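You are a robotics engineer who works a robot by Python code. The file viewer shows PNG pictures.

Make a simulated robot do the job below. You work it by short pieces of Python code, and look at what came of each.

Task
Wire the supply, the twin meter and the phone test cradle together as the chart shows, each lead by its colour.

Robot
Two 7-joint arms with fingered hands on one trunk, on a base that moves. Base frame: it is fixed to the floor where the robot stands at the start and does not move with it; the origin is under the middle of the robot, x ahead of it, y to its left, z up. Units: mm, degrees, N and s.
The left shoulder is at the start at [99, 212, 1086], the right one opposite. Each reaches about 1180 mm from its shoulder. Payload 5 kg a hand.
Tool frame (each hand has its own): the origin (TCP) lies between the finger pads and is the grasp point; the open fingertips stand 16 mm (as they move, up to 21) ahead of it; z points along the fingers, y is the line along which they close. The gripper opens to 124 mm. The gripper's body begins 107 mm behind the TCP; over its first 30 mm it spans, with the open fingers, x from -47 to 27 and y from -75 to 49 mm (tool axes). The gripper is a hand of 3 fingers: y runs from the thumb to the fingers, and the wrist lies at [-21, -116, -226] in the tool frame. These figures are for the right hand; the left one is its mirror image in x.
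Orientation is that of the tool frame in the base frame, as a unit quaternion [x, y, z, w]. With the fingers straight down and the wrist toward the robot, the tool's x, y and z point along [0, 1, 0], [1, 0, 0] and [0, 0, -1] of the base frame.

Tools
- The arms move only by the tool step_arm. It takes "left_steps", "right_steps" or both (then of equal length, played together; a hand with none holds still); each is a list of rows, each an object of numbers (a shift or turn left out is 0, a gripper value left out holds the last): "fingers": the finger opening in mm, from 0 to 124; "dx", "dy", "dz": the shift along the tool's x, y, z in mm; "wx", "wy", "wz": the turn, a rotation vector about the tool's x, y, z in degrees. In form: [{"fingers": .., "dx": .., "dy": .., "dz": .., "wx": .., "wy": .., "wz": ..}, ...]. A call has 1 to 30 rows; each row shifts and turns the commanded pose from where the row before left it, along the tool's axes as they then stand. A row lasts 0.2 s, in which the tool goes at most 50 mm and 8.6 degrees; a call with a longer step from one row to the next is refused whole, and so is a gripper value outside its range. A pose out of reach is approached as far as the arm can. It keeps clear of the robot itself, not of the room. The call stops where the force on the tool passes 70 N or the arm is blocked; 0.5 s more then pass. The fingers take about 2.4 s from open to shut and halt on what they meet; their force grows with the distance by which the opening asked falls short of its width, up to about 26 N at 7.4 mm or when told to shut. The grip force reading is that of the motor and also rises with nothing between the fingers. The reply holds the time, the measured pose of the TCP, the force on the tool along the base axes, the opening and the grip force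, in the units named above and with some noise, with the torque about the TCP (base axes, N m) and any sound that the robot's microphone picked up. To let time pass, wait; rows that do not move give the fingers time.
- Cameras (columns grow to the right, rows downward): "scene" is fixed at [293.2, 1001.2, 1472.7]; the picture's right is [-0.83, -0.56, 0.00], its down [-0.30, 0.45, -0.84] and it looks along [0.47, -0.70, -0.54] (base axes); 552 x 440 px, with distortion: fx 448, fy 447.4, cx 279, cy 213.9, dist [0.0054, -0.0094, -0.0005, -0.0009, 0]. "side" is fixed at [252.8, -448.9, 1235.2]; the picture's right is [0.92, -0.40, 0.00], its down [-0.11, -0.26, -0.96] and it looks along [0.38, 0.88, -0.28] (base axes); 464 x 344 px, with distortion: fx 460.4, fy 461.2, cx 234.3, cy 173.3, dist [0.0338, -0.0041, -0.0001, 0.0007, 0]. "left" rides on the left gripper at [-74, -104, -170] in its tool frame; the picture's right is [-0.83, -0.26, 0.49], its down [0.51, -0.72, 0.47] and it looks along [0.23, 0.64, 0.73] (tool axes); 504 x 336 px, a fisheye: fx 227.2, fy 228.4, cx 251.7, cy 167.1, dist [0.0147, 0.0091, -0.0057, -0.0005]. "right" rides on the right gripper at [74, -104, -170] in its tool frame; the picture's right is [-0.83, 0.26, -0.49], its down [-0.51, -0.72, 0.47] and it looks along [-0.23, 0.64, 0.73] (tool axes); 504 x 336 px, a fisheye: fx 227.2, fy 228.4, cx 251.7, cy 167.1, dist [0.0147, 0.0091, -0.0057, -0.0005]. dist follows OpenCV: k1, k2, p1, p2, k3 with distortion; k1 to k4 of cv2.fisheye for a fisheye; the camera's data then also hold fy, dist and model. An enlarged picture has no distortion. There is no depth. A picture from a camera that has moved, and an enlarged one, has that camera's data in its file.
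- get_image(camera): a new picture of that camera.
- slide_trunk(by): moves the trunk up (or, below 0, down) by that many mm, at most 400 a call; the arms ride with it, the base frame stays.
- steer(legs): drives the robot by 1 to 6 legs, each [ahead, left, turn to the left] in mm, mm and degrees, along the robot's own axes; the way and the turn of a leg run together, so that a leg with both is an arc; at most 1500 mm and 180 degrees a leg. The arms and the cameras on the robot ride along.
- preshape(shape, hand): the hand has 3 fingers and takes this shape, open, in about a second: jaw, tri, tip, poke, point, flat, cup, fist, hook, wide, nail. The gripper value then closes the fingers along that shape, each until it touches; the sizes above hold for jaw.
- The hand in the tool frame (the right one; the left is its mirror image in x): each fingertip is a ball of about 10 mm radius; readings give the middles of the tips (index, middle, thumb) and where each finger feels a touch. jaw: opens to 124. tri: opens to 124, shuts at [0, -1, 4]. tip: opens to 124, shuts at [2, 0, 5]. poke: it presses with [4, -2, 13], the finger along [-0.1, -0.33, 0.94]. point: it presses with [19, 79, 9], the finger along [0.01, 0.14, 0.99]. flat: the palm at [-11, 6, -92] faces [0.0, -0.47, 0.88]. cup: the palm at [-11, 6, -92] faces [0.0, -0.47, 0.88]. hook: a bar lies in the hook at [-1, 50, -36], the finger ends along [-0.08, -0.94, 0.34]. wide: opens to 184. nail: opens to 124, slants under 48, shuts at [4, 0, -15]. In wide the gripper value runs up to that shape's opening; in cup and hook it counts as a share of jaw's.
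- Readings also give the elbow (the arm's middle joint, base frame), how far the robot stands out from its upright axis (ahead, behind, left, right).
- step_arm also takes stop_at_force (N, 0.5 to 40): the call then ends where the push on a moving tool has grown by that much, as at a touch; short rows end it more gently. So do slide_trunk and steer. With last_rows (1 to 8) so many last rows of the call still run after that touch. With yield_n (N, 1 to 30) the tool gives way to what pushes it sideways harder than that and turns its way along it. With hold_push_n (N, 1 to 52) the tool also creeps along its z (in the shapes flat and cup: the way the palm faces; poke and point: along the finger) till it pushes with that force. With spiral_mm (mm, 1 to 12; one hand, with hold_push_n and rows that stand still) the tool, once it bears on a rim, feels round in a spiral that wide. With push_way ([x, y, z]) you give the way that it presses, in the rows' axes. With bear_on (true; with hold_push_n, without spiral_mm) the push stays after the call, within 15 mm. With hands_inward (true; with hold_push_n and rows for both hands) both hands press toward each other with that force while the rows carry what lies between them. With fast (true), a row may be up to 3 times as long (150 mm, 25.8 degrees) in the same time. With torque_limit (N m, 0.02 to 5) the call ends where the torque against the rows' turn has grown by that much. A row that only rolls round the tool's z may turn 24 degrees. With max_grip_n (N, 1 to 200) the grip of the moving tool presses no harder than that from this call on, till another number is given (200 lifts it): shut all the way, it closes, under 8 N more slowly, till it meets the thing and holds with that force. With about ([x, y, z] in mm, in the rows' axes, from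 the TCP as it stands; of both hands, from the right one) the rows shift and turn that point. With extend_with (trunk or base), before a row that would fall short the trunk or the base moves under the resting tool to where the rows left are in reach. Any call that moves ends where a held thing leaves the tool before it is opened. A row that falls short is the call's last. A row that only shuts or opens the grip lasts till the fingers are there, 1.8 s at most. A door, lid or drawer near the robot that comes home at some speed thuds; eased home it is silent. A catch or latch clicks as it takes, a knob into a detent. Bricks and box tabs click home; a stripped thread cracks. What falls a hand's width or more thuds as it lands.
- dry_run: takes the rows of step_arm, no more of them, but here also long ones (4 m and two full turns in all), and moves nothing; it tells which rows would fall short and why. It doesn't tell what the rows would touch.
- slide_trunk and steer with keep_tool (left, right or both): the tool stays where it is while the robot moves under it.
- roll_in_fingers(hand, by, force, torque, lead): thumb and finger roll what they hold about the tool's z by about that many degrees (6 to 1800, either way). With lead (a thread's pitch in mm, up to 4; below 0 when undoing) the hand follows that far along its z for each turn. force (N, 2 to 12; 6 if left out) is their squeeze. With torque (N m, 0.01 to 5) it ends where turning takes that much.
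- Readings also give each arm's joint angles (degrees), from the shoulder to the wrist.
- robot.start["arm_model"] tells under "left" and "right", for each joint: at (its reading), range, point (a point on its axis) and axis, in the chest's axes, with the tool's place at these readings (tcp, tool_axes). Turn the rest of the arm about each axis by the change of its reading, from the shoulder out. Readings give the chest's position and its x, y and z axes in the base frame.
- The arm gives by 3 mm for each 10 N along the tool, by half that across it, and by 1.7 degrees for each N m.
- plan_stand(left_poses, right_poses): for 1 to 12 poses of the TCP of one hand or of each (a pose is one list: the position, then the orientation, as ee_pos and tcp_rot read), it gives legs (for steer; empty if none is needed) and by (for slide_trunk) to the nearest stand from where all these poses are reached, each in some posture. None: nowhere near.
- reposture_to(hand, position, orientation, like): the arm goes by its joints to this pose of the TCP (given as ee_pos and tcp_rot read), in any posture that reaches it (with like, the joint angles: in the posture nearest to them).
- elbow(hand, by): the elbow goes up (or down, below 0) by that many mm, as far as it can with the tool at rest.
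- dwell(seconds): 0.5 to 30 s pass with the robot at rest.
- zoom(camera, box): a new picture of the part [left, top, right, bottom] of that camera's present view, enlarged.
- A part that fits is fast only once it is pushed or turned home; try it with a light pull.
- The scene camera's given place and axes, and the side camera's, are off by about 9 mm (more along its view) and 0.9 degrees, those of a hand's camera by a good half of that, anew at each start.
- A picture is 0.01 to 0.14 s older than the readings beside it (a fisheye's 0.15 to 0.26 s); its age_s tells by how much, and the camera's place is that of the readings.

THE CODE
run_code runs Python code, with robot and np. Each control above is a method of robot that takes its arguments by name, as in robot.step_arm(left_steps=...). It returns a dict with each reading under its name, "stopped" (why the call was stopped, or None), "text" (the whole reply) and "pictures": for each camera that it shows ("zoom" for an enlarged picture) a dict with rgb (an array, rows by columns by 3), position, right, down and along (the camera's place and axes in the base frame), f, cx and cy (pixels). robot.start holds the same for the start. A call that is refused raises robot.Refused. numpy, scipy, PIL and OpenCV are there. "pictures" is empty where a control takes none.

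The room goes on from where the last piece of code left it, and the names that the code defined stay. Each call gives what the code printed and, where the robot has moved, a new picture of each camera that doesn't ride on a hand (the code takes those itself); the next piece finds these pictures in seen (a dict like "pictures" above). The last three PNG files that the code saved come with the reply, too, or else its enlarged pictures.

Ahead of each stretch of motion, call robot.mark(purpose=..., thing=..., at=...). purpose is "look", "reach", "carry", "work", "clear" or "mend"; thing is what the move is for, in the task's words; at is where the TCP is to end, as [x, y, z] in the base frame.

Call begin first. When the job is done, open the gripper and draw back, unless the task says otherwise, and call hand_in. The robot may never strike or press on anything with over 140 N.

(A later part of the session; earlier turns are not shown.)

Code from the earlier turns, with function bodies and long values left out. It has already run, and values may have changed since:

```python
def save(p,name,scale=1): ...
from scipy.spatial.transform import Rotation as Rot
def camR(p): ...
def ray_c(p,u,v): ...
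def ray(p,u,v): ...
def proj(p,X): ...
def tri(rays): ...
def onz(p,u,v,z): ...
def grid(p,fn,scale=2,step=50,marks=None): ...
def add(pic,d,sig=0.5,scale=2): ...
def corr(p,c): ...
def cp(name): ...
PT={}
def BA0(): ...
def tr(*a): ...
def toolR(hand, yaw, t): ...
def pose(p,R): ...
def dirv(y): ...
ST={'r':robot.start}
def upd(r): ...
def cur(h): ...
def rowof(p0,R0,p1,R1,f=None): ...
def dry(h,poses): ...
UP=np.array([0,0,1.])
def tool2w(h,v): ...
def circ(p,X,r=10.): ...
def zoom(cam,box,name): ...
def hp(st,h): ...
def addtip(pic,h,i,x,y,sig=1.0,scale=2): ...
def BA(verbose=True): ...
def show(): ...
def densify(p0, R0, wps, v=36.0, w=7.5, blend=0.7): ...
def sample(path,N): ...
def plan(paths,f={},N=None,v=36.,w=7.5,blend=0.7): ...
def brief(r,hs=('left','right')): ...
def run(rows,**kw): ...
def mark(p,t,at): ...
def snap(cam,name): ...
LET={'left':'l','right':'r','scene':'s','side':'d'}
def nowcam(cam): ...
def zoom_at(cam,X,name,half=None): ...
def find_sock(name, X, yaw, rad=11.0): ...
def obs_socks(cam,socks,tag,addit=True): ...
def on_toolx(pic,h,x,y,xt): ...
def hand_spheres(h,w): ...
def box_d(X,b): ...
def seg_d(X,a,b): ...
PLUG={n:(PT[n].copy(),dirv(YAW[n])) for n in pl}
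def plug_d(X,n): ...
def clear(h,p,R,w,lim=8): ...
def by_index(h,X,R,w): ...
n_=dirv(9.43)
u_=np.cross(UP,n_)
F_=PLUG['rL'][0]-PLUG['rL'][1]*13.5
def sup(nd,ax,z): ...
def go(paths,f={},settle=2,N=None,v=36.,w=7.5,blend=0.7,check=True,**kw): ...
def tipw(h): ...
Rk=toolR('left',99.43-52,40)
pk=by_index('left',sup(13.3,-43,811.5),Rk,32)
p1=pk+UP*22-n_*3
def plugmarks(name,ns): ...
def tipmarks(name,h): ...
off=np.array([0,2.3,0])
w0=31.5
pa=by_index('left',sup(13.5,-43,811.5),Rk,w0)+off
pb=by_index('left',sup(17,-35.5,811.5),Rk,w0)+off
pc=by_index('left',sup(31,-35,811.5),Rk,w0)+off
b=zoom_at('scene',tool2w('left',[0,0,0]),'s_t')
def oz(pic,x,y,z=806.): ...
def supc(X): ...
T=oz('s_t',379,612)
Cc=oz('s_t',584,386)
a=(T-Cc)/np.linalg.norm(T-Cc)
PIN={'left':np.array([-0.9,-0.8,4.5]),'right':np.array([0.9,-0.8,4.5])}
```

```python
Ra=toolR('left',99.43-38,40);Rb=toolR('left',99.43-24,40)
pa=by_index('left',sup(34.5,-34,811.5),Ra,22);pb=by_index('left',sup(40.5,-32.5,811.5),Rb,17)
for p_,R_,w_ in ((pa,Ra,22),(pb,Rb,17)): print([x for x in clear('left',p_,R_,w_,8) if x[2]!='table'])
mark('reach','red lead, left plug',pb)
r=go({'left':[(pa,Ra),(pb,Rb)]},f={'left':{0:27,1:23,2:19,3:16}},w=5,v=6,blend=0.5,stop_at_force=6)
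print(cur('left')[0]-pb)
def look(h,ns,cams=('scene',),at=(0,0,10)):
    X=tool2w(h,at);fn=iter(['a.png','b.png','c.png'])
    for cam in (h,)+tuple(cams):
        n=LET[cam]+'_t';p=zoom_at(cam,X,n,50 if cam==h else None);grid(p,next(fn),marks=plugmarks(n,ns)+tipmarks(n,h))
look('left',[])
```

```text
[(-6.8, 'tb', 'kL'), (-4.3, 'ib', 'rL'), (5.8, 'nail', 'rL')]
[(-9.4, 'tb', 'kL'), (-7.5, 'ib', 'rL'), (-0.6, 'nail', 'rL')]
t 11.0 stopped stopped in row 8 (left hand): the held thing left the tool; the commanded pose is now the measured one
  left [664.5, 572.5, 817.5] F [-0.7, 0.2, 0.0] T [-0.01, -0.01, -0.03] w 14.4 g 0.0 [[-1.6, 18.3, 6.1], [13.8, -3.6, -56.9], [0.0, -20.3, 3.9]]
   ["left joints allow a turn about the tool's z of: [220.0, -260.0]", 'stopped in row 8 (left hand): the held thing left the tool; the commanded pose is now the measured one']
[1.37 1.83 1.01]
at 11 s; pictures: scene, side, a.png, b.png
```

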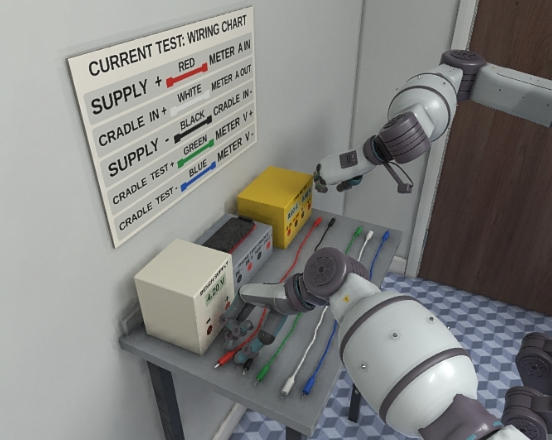

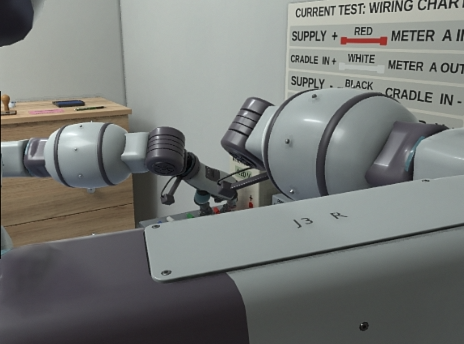

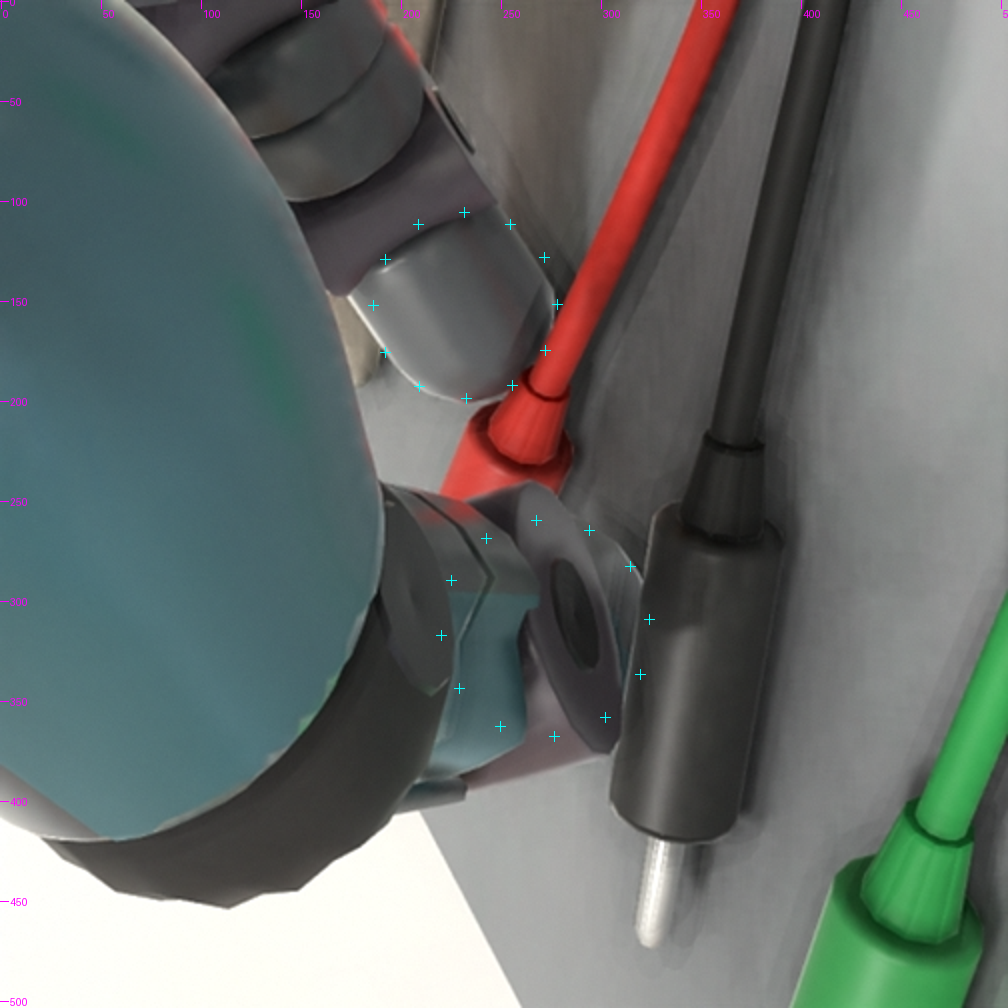

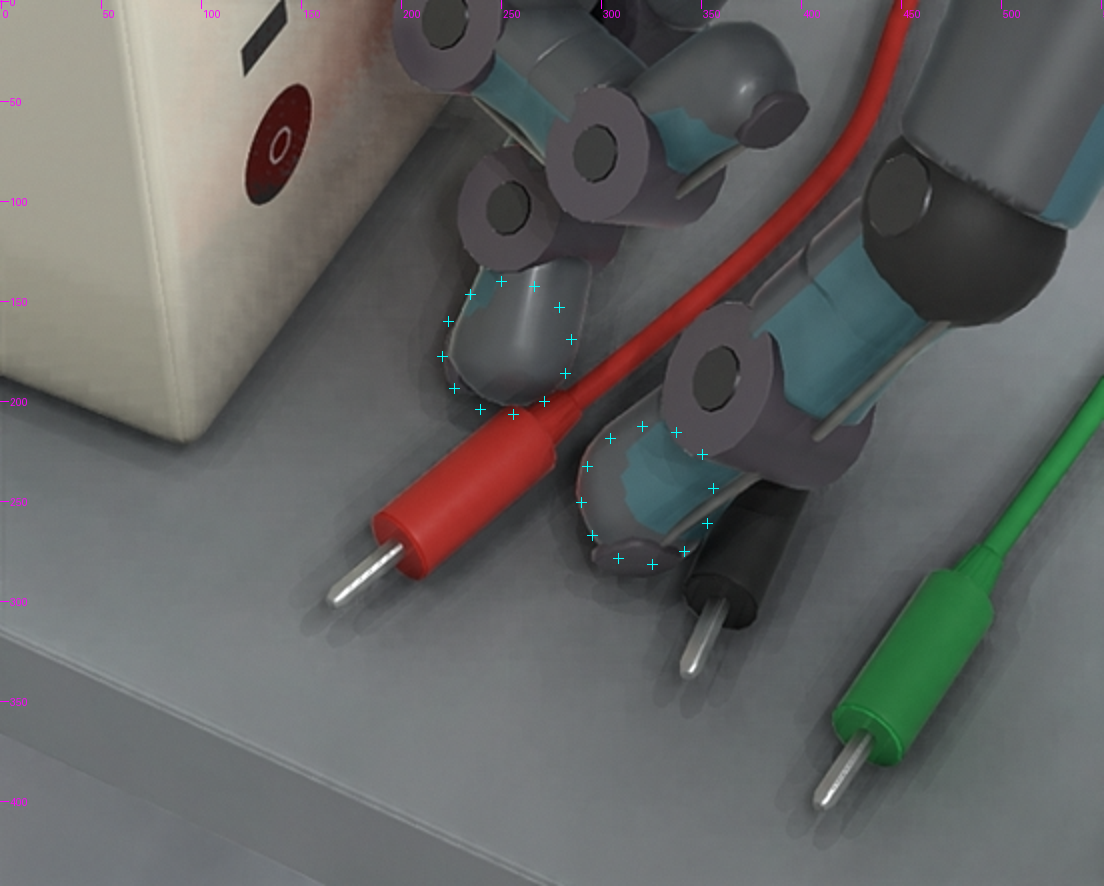

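```python
def setplug(n,pic,tip,end):
    T=oz(pic,*tip);Cc=oz(pic,*end);a=(T-Cc)/np.linalg.norm(T-Cc);PLUG[n]=(T,a);print(n,T,'len',round(np.linalg.norm(T-Cc),1),'yaw',round(np.degrees(np.arctan2(a[1],a[0])),1))
setplug('rL','s_t',(332,603),(574,402))
print(supc(PLUG['rL'][0]),supc(oz('l_t',548,385)),supc(oz('s_t',574,402)))
setplug('kL','l_t',(648,946),(735,440));print(supc(PLUG['kL'][0]),supc(oz('s_t',688,676)))
print([supc(X) for X in tipw('left')])
def pyaw(n): a=PLUG[n][1];return np.degrees(np.arctan2(a[1],a[0]))
def grasp_pose(n,h,t=40,s=30.5,z=811.0,dpsi=0,lat=0):
    T,a=PLUG[n];R=toolR(h,pyaw(n)+dpsi,t);X=T-a*s;X=np.array([X[0],X[1],z])+R[:,1]*lat
    return X-R@PIN[h],R
for dpsi in (0,-4,-8):
  for s in (30.5,33):
    p_,R_=grasp_pose('rL','left',40,s,811.3,dpsi);print(dpsi,s,clear('left',p_,R_,16,6))
```

```text
rL [677.55 617.86 806.  ] len 50.1 yaw 82.3
[ 35.92  17.41 806.  ] [ 49.57 -27.08 806.  ] [ 50.68 -30.45 806.  ]
kL [625.83 602.59 806.  ] len 50.9 yaw 105.1
[ 89.44  10.82 806.  ] [ 90.65   6.8  806.  ]
[array([ 38.71, -31.22, 811.87]), array([ 71.3 , -46.1 , 870.19]), array([ 73.14, -13.73, 814.38])]
0 30.5 [(-3.6, 'mpip', 'supply'), (0.3, 'ib', 'table'), (1.3, 'tb', 'table'), (2.3, 'nail', 'table'), (2.5, 'tb', 'rL'), (3.0, 'ib', 'rL'), (3.1, 'pip', 'supply')]
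0 33 [(-2.9, 'mpip', 'supply'), (0.3, 'ib', 'table'), (1.3, 'tb', 'table'), (2.3, 'nail', 'table'), (2.5, 'tb', 'rL'), (3.0, 'ib', 'rL'), (3.8, 'pip', 'supply')]
-4 30.5 [(-1.6, 'mpip', 'supply'), (0.3, 'ib', 'table'), (1.3, 'tb', 'table'), (2.3, 'nail', 'table'), (2.5, 'tb', 'rL'), (2.9, 'ib', 'rL')]
-4 33 [(-0.9, 'mpip', 'supply'), (0.3, 'ib', 'table'), (1.3, 'tb', 'table'), (2.3, 'nail', 'table'), (2.5, 'tb', 'rL'), (2.9, 'ib', 'rL')]
-8 30.5 [(0.3, 'ib', 'table'), (0.5, 'mpip', 'supply'), (1.3, 'tb', 'table'), (2.3, 'nail', 'table'), (2.3, 'tb', 'rL'), (2.8, 'ib', 'rL')]
-8 33 [(0.3, 'ib', 'table'), (1.2, 'mpip', 'supply'), (1.3, 'tb', 'table'), (2.3, 'nail', 'table'), (2.3, 'tb', 'rL'), (2.8, 'ib', 'rL')]
at 11 s; pictures: none, as the robot has not moved
```

```python
def lean(h,R,yaw,al):
    # al>0: top of the hand toward the thumb side
    return Rot.from_rotvec(dirv(yaw)*np.radians(al)*(1 if h=='right' else -1)).as_matrix()@R
def grasp_pose(n,h,t=40,s=30.5,z=811.0,dpsi=0,lat=0,al=0):
    T,a=PLUG[n];R0_=toolR(h,pyaw(n)+dpsi,t);R=lean(h,R0_,pyaw(n)+dpsi,al);X=T-a*s;X=np.array([X[0],X[1],z])+R0_[:,1]*lat
    return X-R@PIN[h],R
p1,R1=grasp_pose('rL','left',40,42,812,-6,-0.8,3.5)
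p2,R2=grasp_pose('rL','left',40,36,811.8,-5,-1.0,3.5)
p3,R3=grasp_pose('rL','left',40,30.5,811.3,-2,-3,3.5)
for p_,R_ in ((p1,R1),(p2,R2),(p3,R3)): print(clear('left',p_,R_,17,6))
print(R3[:,2],R3[:,1])
```

```text
[(0.8, 'tb', 'table'), (2.2, 'ib', 'table'), (3.5, 'tb', 'rL'), (3.5, 'ib', 'rL'), (4.3, 'tb', 'kL'), (4.5, 'nail', 'table'), (5.2, 'tip', 'kL'), (5.9, 'mpip', 'supply')]
[(0.6, 'tb', 'table'), (2.0, 'ib', 'table'), (2.9, 'ib', 'rL'), (3.7, 'tb', 'rL'), (3.8, 'mpip', 'supply'), (4.3, 'nail', 'table'), (5.3, 'tip', 'kL')]
[(0.1, 'tb', 'table'), (0.9, 'ib', 'rL'), (1.5, 'ib', 'table'), (2.6, 'mpip', 'supply'), (3.8, 'nail', 'table'), (4.8, 'tip', 'kL'), (5.6, 'tb', 'rL'), (5.8, 'tb', 'kL')]
[ 0.15  0.63 -0.76] [ 0.98 -0.17  0.06]
at 11 s; pictures: none, as the robot has not moved
```

```python
p3,R3=grasp_pose('rL','left',40,30.5,811.5,-2,-3,2.5)
mark('reach','red lead, left plug',p3)
r=go({'left':[(p1,R1),(p2,R2),(p3,R3)]},w=4,v=5,blend=0.5,stop_at_force=5)
print(cur('left')[0]-p3,[supc(X) for X in tipw('left')])
look('left',['rL','kL'])
```

```text
t 12.9 stopped None
  left [670.0, 586.1, 815.4] F [0.9, -0.3, 2.6] T [0.01, 0.0, 0.0] w 15.6 g 0.1 [[-1.6, 18.3, 6.1], [13.8, -3.6, -56.9], [0.3, -17.9, 3.1]]
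   ['left_mean force: [0.87, -0.96, 2.05]', 'left_touch: [[-5.6, 21.2, 16.7], -, [-4.1, -22.5, 16.3]]', 'right_mean force: [-0.13, -0.15, -0.09]', "left joints allow a turn about the tool's z of: [220.0, -250.0]"]
[-0.74  0.24 -0.16] [array([ 30.19, -16.27, 810.51]), array([ 62.84, -35.54, 867.5 ]), array([ 64.6 ,  -4.66, 812.46])]
at 13 s; pictures: scene, side, a.png, b.png
```

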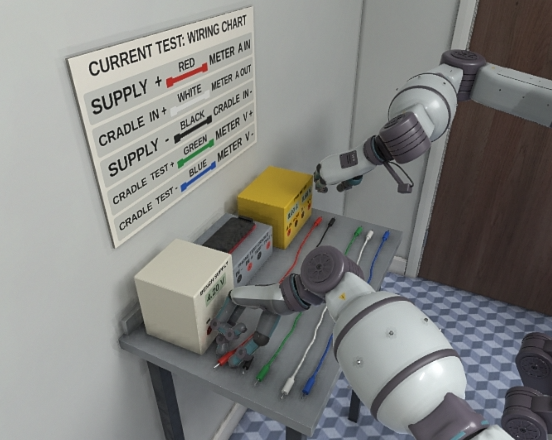

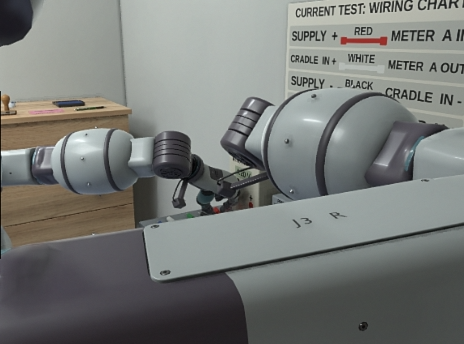

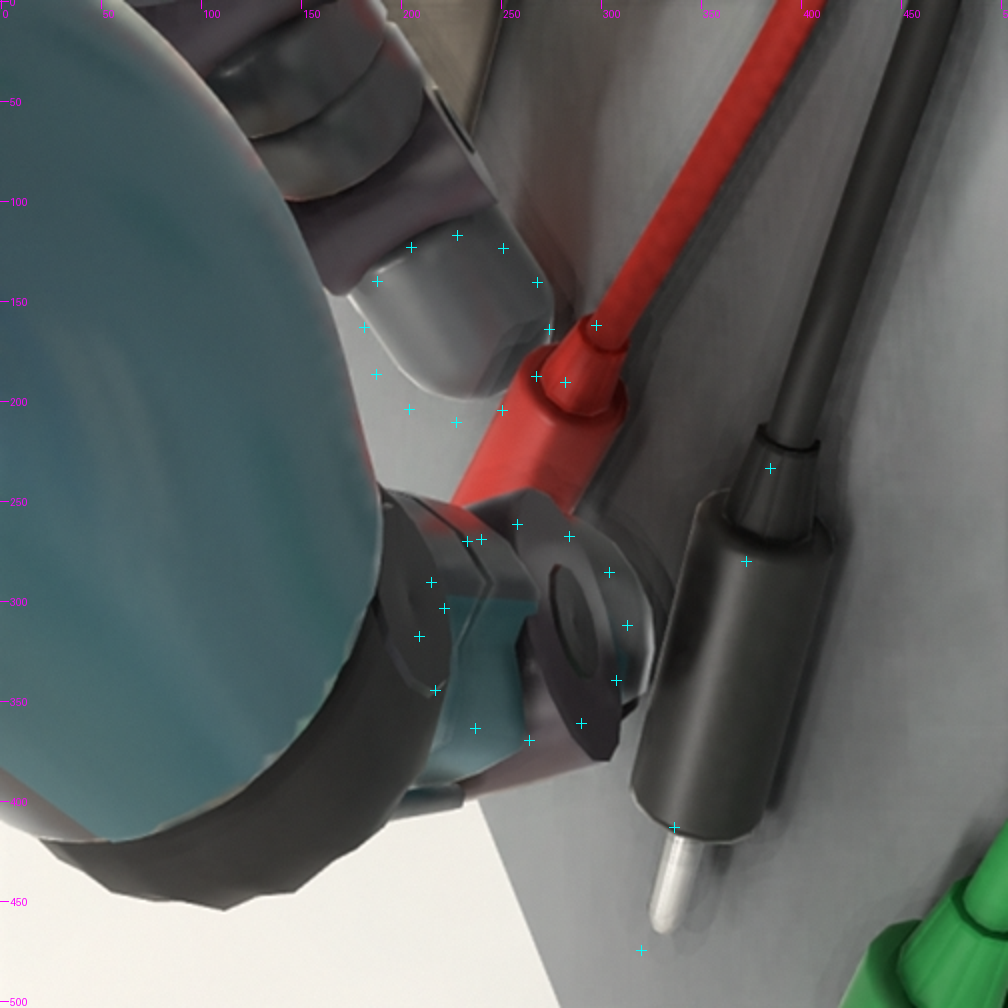

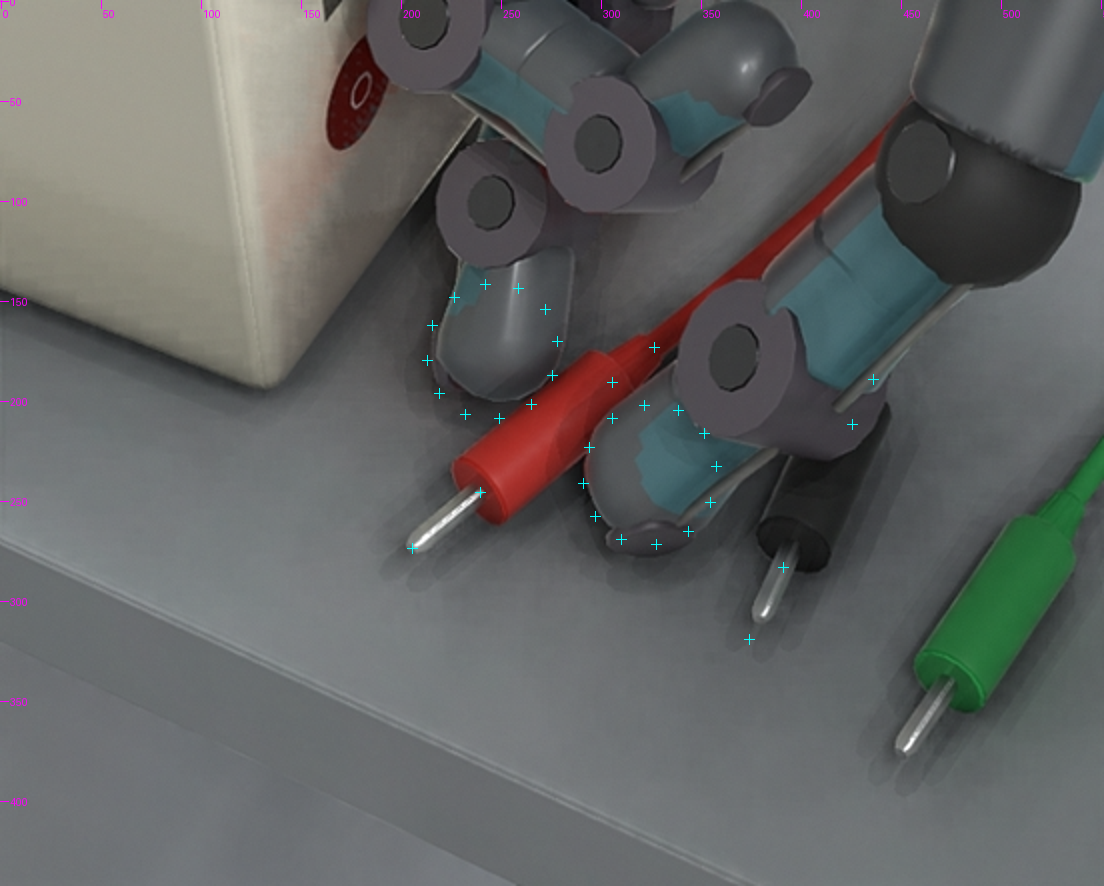

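```python
mark('reach','red lead, left plug',cur('left')[0])
r=run({'left_steps':[{'fingers':0.0},{'dx':0.0},{'dx':0.0}]},max_grip_n=20)
look('left',['rL'])
```

```text
t 14.0 stopped None
  left [671.6, 585.6, 816.7] F [-0.5, 0.3, 10.0] T [0.06, 0.01, -0.03] w 5.2 g 19.1 [[-2.8, 8.2, 4.4], [12.9, -5.1, -60.7], [2.4, -9.1, 1.9]]
   ['left_mean force: [0.9, -0.43, 3.45]', 'left_touch: [[-5.7, 2.7, 7.0], -, [-2.1, -4.5, 5.8]]', 'right_mean force: [-0.13, -0.01, 0.14]', "left joints allow a turn about the tool's z of: [220.0, -250.0]"]
at 14 s; pictures: scene, side, a.png, b.png
```

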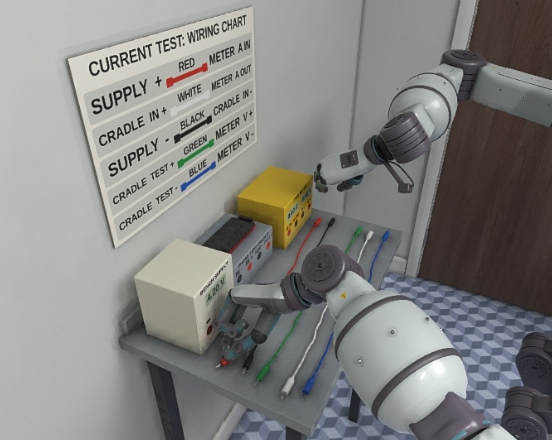

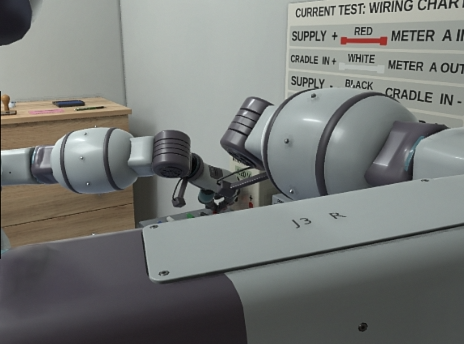

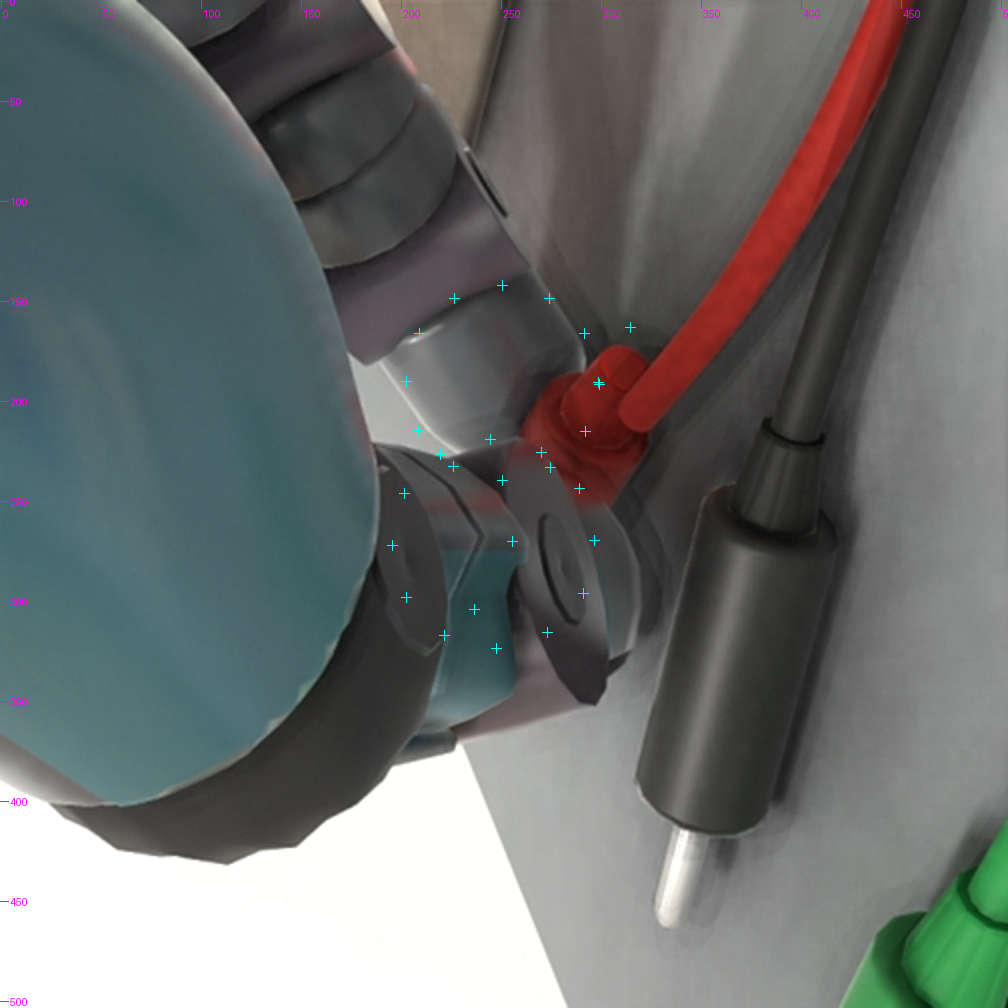

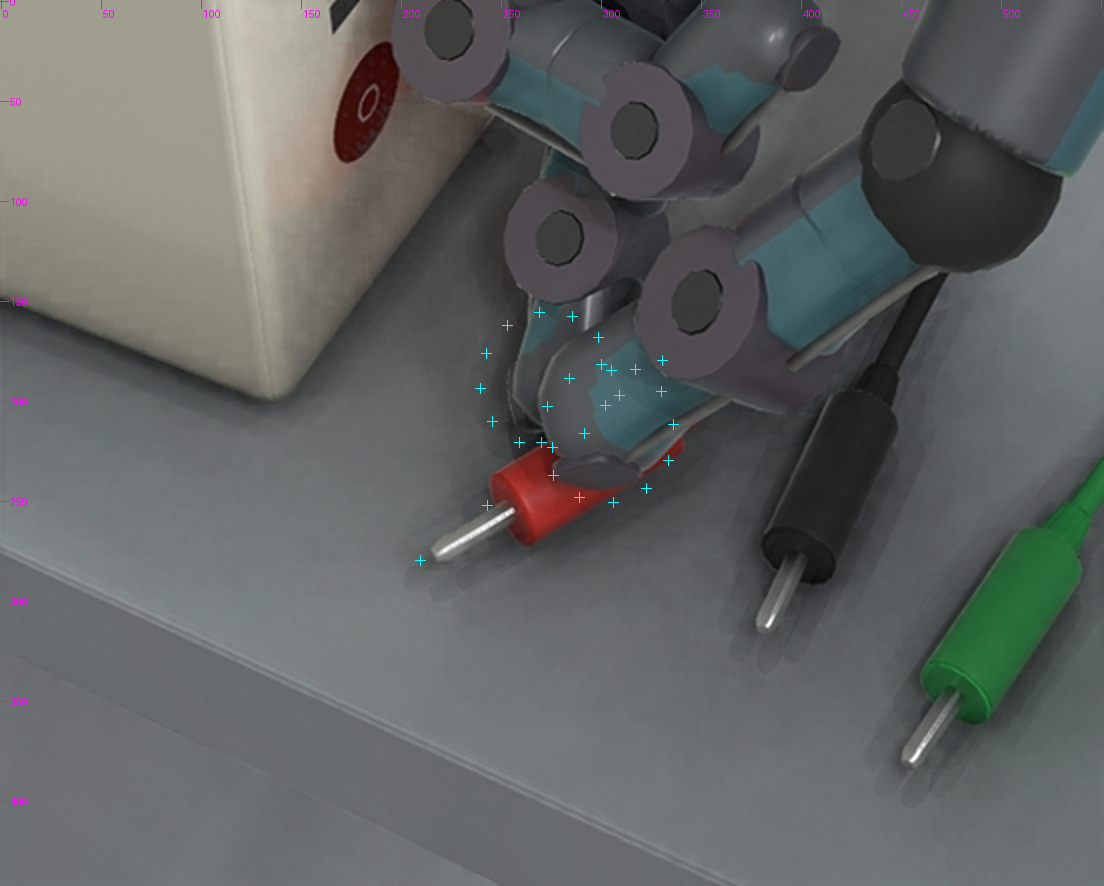

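```python
mark('mend','red lead, left plug',cur('left')[0])
r=run({'left_steps':[{'fingers':19.0},{'dx':0.0},{'dx':0.0},{'dx':0.0}]})
print([supc(X) for X in tipw('left')])
look('left',['rL'])
```

```text
t 16.9 stopped None
  left [671.6, 584.7, 821.4] F [0.8, -0.5, 0.9] T [-0.01, 0.0, 0.02] w 19.4 g 0.0 [[-1.9, 18.7, 5.1], [13.1, -3.8, -57.0], [0.1, -20.2, 4.0]]
   ['left_mean force: [0.28, 0.09, 0.77]', 'right_mean force: [0.06, 0.02, 0.17]', "left joints allow a turn about the tool's z of: [220.0, -250.0]"]
[array([ 28.75, -18.86, 817.21]), array([ 62.2 , -37.76, 872.99]), array([ 65.22,  -5.13, 817.44])]
at 17 s; pictures: scene, side, a.png, b.png
```

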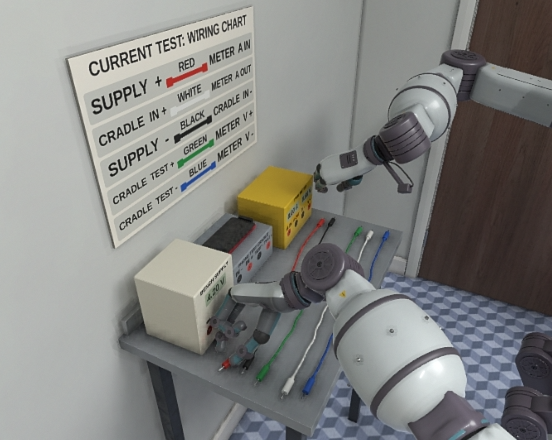

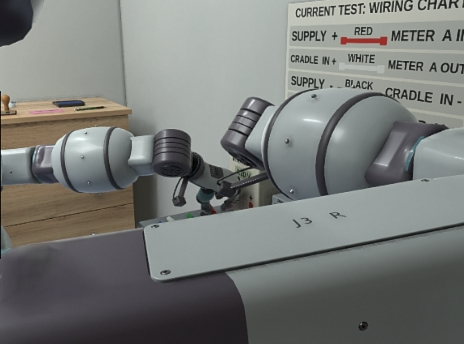

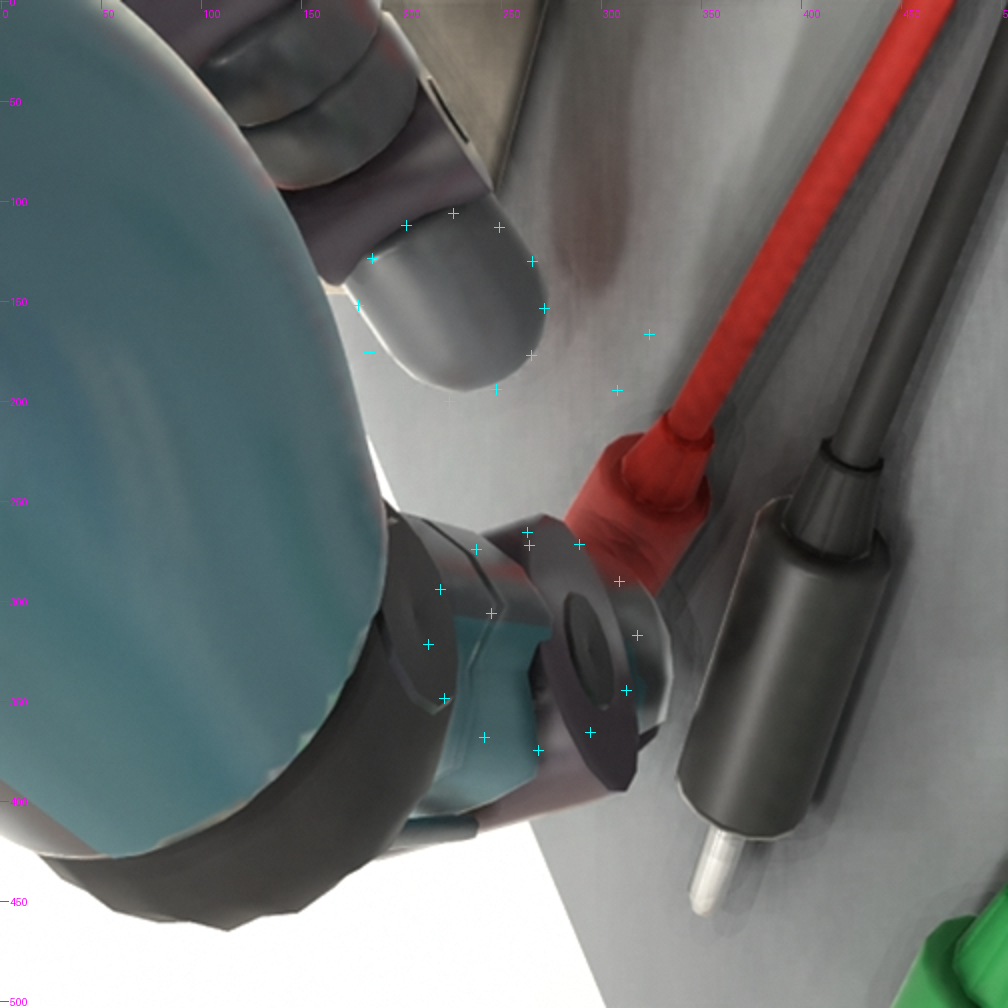

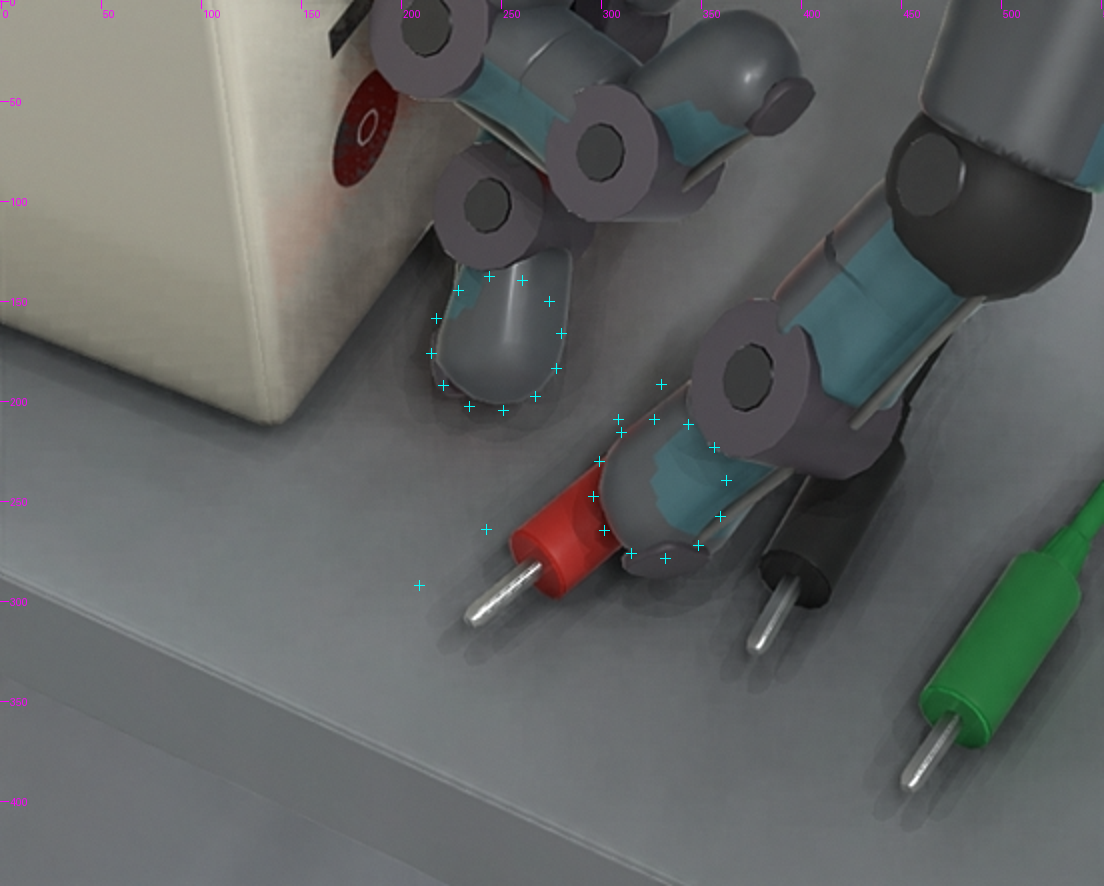

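```python
T=oz('s_t',470,624);Cc=oz('l_t',690,430);print(supc(T),supc(Cc),np.linalg.norm(T-Cc), supc(oz('s_t',541,567)))
print('black by left cam',supc(oz('l_t',701,913)),supc(oz('l_t',853,460)),'scene',supc(oz('s_t',756,652)))
dk=oz('s_t',756,652)-oz('l_t',701,913);print('dk',dk)
Cc=Cc+dk;a=(T-Cc)/np.linalg.norm(T-Cc);PLUG['rL']=(T,a);print(np.linalg.norm(T-Cc),pyaw('rL'))
Tk=oz('s_t',756,652);Ck=oz('l_t',853,460)+dk;PLUG['kL']=(Tk,(Tk-Ck)/np.linalg.norm(Tk-Ck));print(pyaw('kL'))
p3,R3=grasp_pose('rL','left',40,30,812,0,0.5,1)
print(clear('left',p3,R3,18.5,6),cur('left')[0],p3)
```

```text
[ 46.39  20.26 806.  ] [ 62.62 -27.63 806.  ] 50.56109076176314 [ 50.87   7.03 806.  ]
black by left cam [ 88.16   6.99 806.  ] [ 86.63 -42.31 806.  ] scene [ 87.52   7.03 806.  ]
dk [0.63 0.14 0.  ]
50.32219838970259 81.39432823982023
101.21341577734593
[(-1.2, 'tb', 'kL'), (1.4, 'ib', 'table'), (1.6, 'tb', 'table'), (3.4, 'tb', 'rL'), (3.4, 'nail', 'table'), (5.0, 'ib', 'rL')] [671.6 584.7 821.4] [663.15 586.92 816.04]
at 17 s; pictures: none, as the robot has not moved
```

```python
p3,R3=grasp_pose('rL','left',40,29.5,811.8,0,1.2,1)
mark('mend','red lead, left plug',p3)
r=go({'left':[(p3+UP*5,R3),(p3,R3)]},v=5,blend=0.3,settle=0,stop_at_force=4)
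def down_t(h): return [float(x) for x in cur(h)[1].T@(-UP)]
r=run({'left_steps':[{'fingers':0.0},{'dx':0.0},{'dx':0.0},{'dx':0.0}]},max_grip_n=6,hold_push_n=2,push_way=down_t('left'))
print([supc(X) for X in tipw('left')])
look('left',['rL'])
```

```text
t 18.4 stopped stopped in row 4 (left hand): the force on the tool changed by as much as was asked; the commanded pose now lies on the row's line, as far along as the tool got
  left [664.8, 587.9, 815.5] F [0.1, 0.7, 0.5] T [0.02, -0.02, 0.03] w 18.5 g 0.1 [[-1.8, 20.0, 4.5], [13.1, -3.8, -57.0], [0.1, -20.2, 4.0]]
   ['left_touch: [[-5.1, 20.8, 17.3], -, -]', "left joints allow a turn about the tool's z of: [210.0, -250.0]", "stopped in row 4 (left hand): the force on the tool changed by as much as was asked; the commanded pose now lies on the row's line, as far along as the tool got"]
t 20.5 stopped None
  left [663.1, 588.3, 817.6] F [0.2, -0.1, 3.2] T [0.01, 0.01, 0.04] w 2.7 g 6.0 [[-3.2, 10.5, 5.1], [13.4, -4.4, -69.8], [0.9, -12.2, 2.9]]
   ['left_mean force: [0.32, -0.04, 2.62]', 'left_touch: [[-4.9, 2.9, 8.5], -, [-2.2, -7.6, 7.4]]', 'right_mean force: [0.19, 0.05, 0.24]', "left joints allow a turn about the tool's z of: [210.0, -250.0]"]
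[array([ 44.73, -11.93, 811.75]), array([ 70.54, -40.32, 879.83]), array([ 65.79,  -3.16, 815.81])]
at 21 s; pictures: scene, side, a.png, b.png
```

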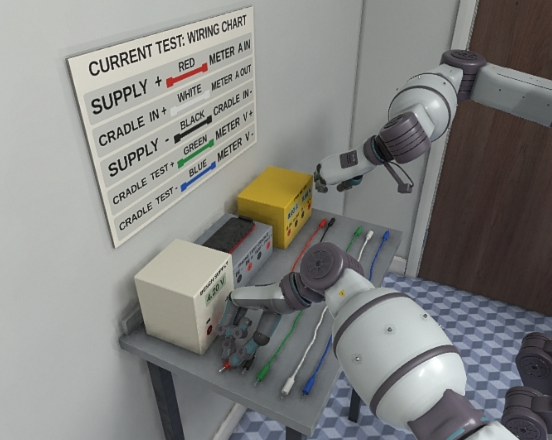

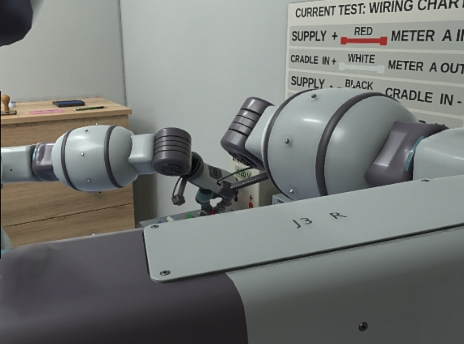

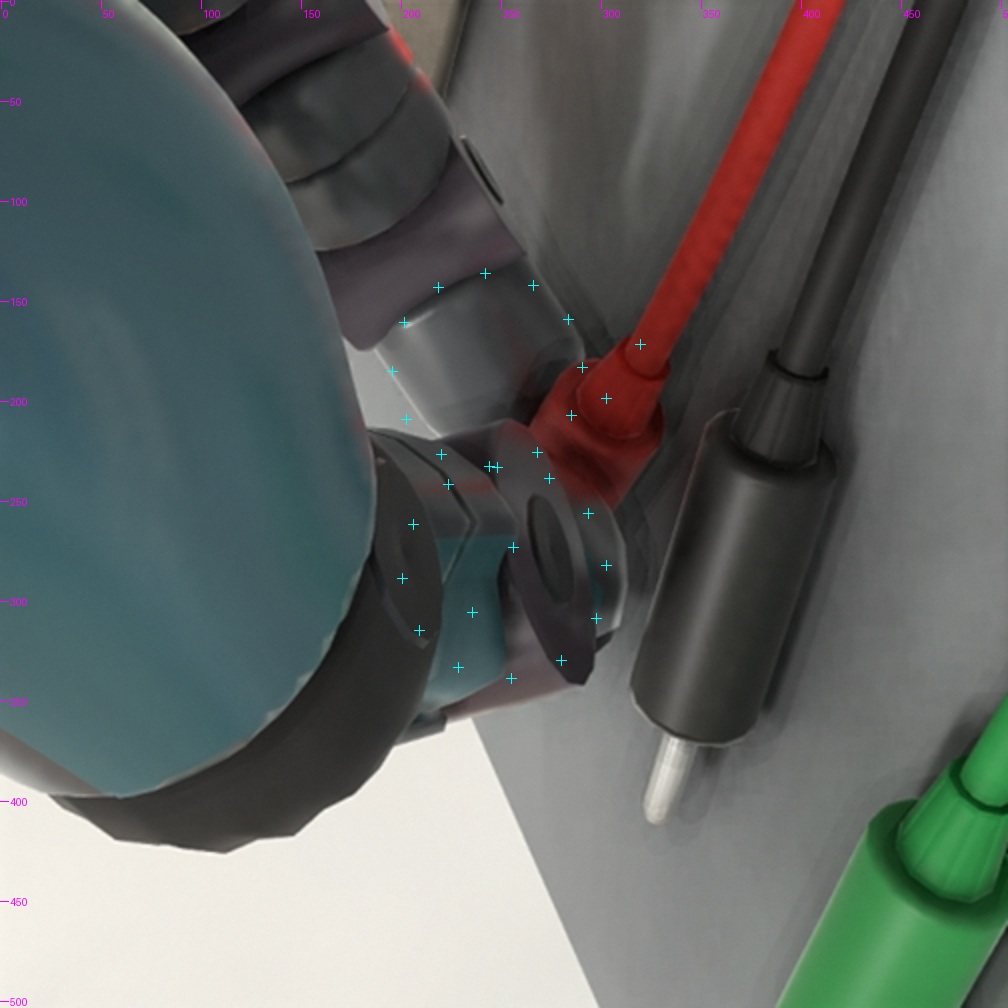

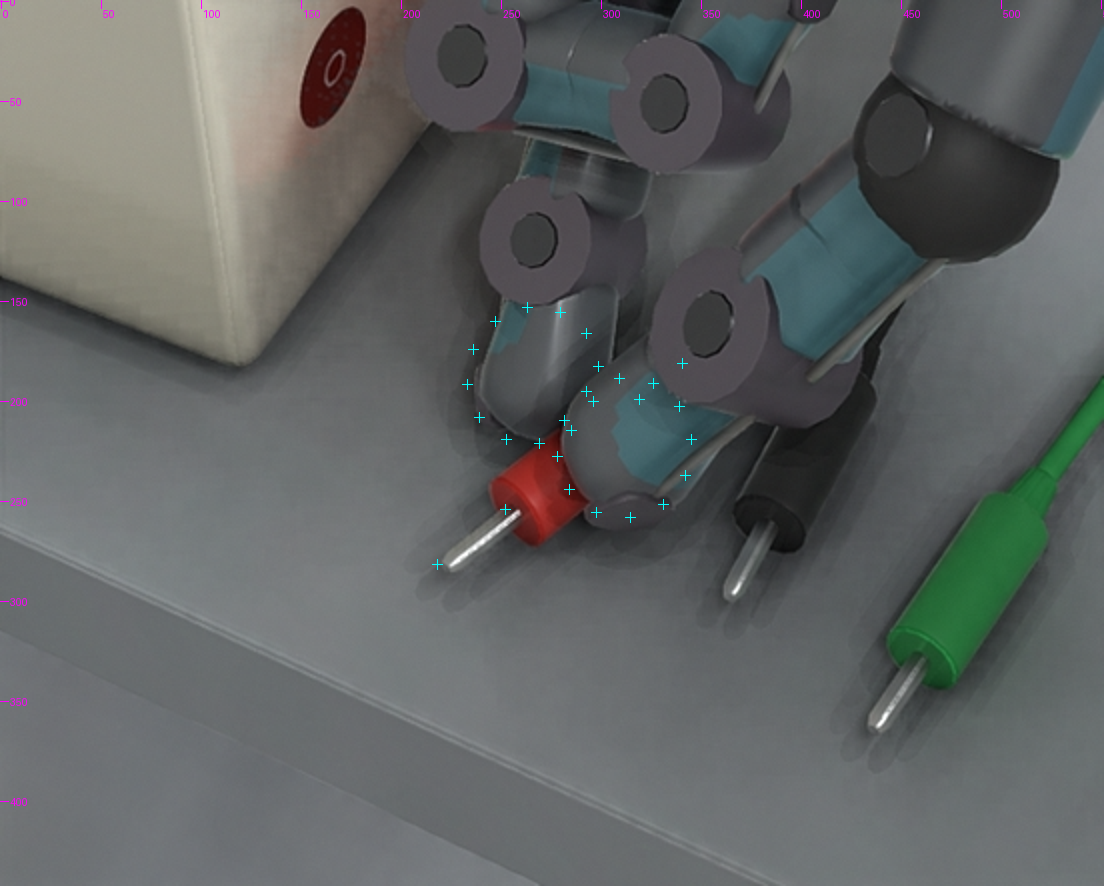

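```python
p,R=cur('left');p1=p+UP*30-n_*6
mark('carry','red lead, left plug',p1)
r=go({'left':[(p+UP*10,R,6),(p1,R,9)]},blend=0.4)
print([supc(X) for X in tipw('left')])
look('left',[])
```

```text
t 21.8 stopped stopped in row 5 (left hand): the held thing left the tool; the commanded pose is now the measured one
  left [661.7, 588.4, 831.7] F [-0.1, 0.0, -0.1] T [-0.02, -0.01, -0.01] w 0.0 g 6.1 [[-4.7, 6.3, 4.8], [12.7, -2.5, -70.5], [-0.6, -8.4, 2.8]]
   ["left joints allow a turn about the tool's z of: [210.0, -250.0]", 'stopped in row 5 (left hand): the held thing left the tool; the commanded pose is now the measured one']
[array([ 50.51, -11.56, 825.06]), array([ 70.22, -41.57, 894.06]), array([ 63.93,  -5.18, 829.09])]
at 22 s; pictures: scene, side, a.png, b.png
```

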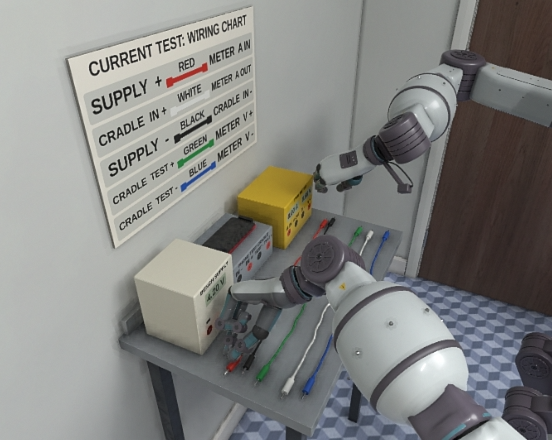

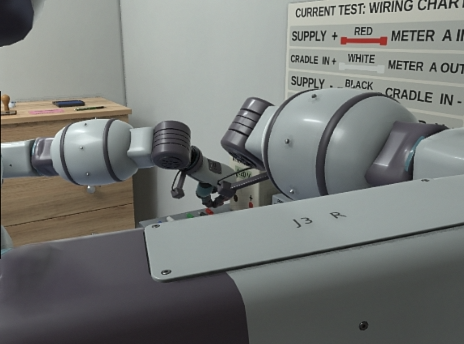

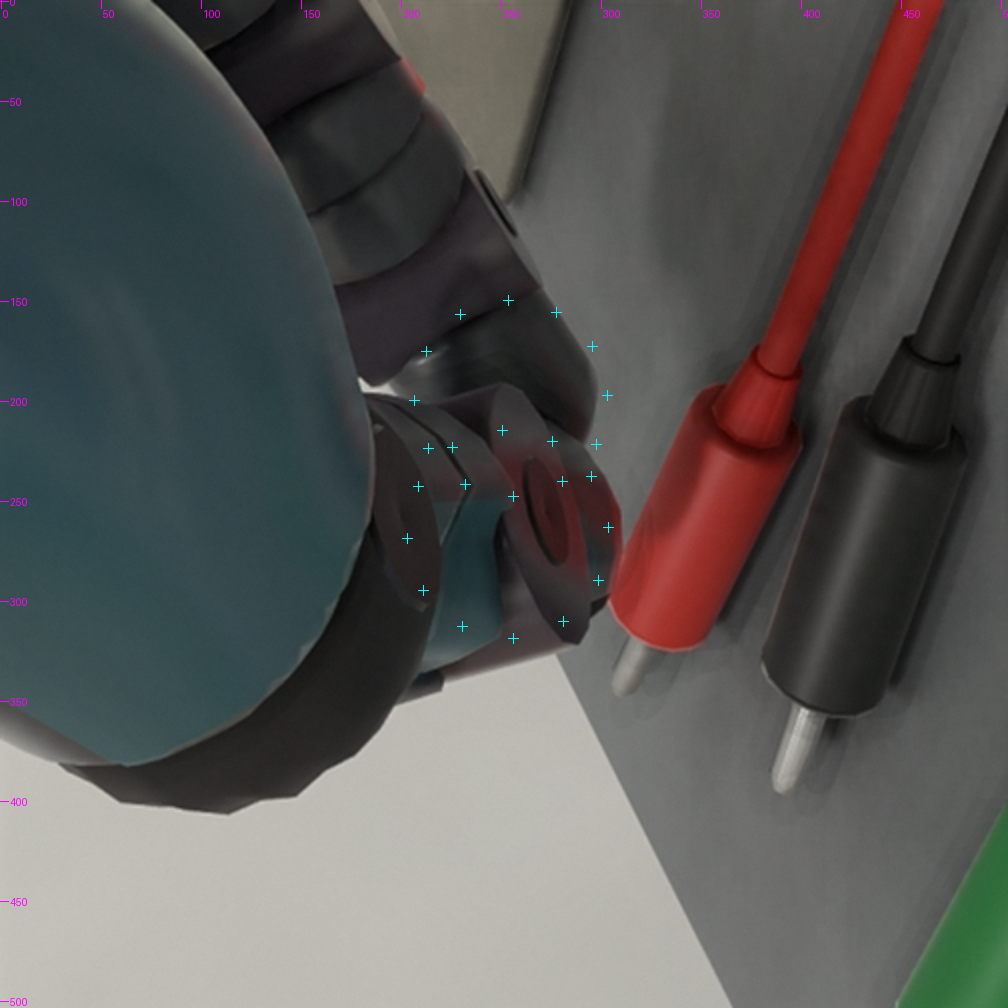

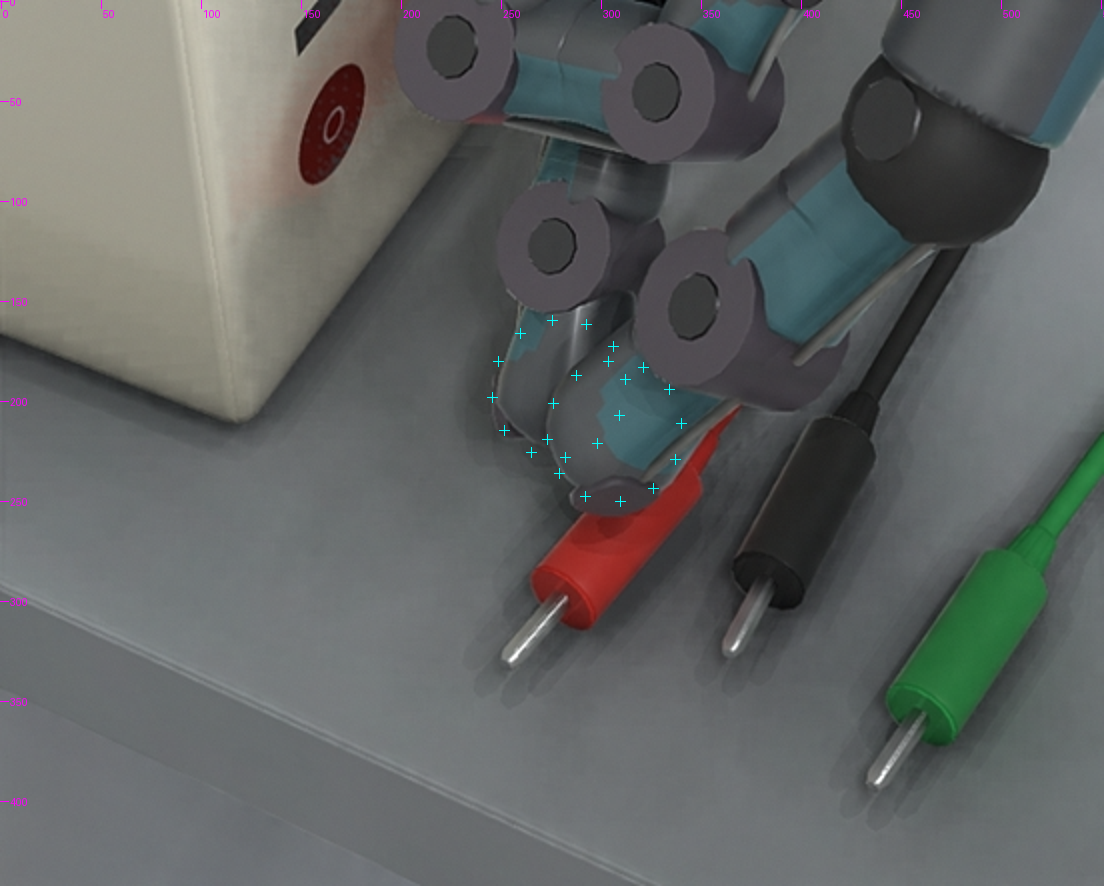

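```python
setplug('rL','s_t',(509,665),(712,440));print(supc(PLUG['rL'][0]),supc(oz('l_t',779,368)),supc(oz('l_t',622,694)),supc(oz('l_t',783,793)),supc(oz('s_t',729,655)))
R_=toolR('left',92,25);p1=sup(92,-15,865)
mark('mend','red lead, left plug',p1)
r=go({'left':[(p1,R_)]},f={'left':22},settle=0,w=6,v=20)
r=upd(robot.preshape(shape='nail',hand='left'));brief(r,['left'])
```

```text
rL [652.84 618.85 806.  ] len 49.1 yaw 90.2
[ 60.13  22.43 806.  ] [ 66.3 -26.4 806. ] [ 59.45  22.58 806.  ] [ 88.4    7.61 806.  ] [ 88.9    7.48 806.  ]
t 23.3 stopped None
  left [627.4, 575.7, 864.7] F [0.7, 0.1, -0.2] T [-0.03, 0.01, 0.03] w 19.9 g 0.1 [[-2.7, 20.3, 4.9], [12.1, -5.0, -57.6], [0.2, -23.0, 4.1]]
   ["left joints allow a turn about the tool's z of: [210.0, -60.0]"]
t 24.2 stopped None
  left [627.5, 575.8, 864.8] F [1.6, 0.6, 0.2] T [0.01, 0.02, 0.0] w 115.4 g 0.1 [[-0.5, 68.6, 3.8], [12.1, -5.0, -57.6], [0.4, -71.6, 2.5]]
at 24 s; pictures: scene, side
```

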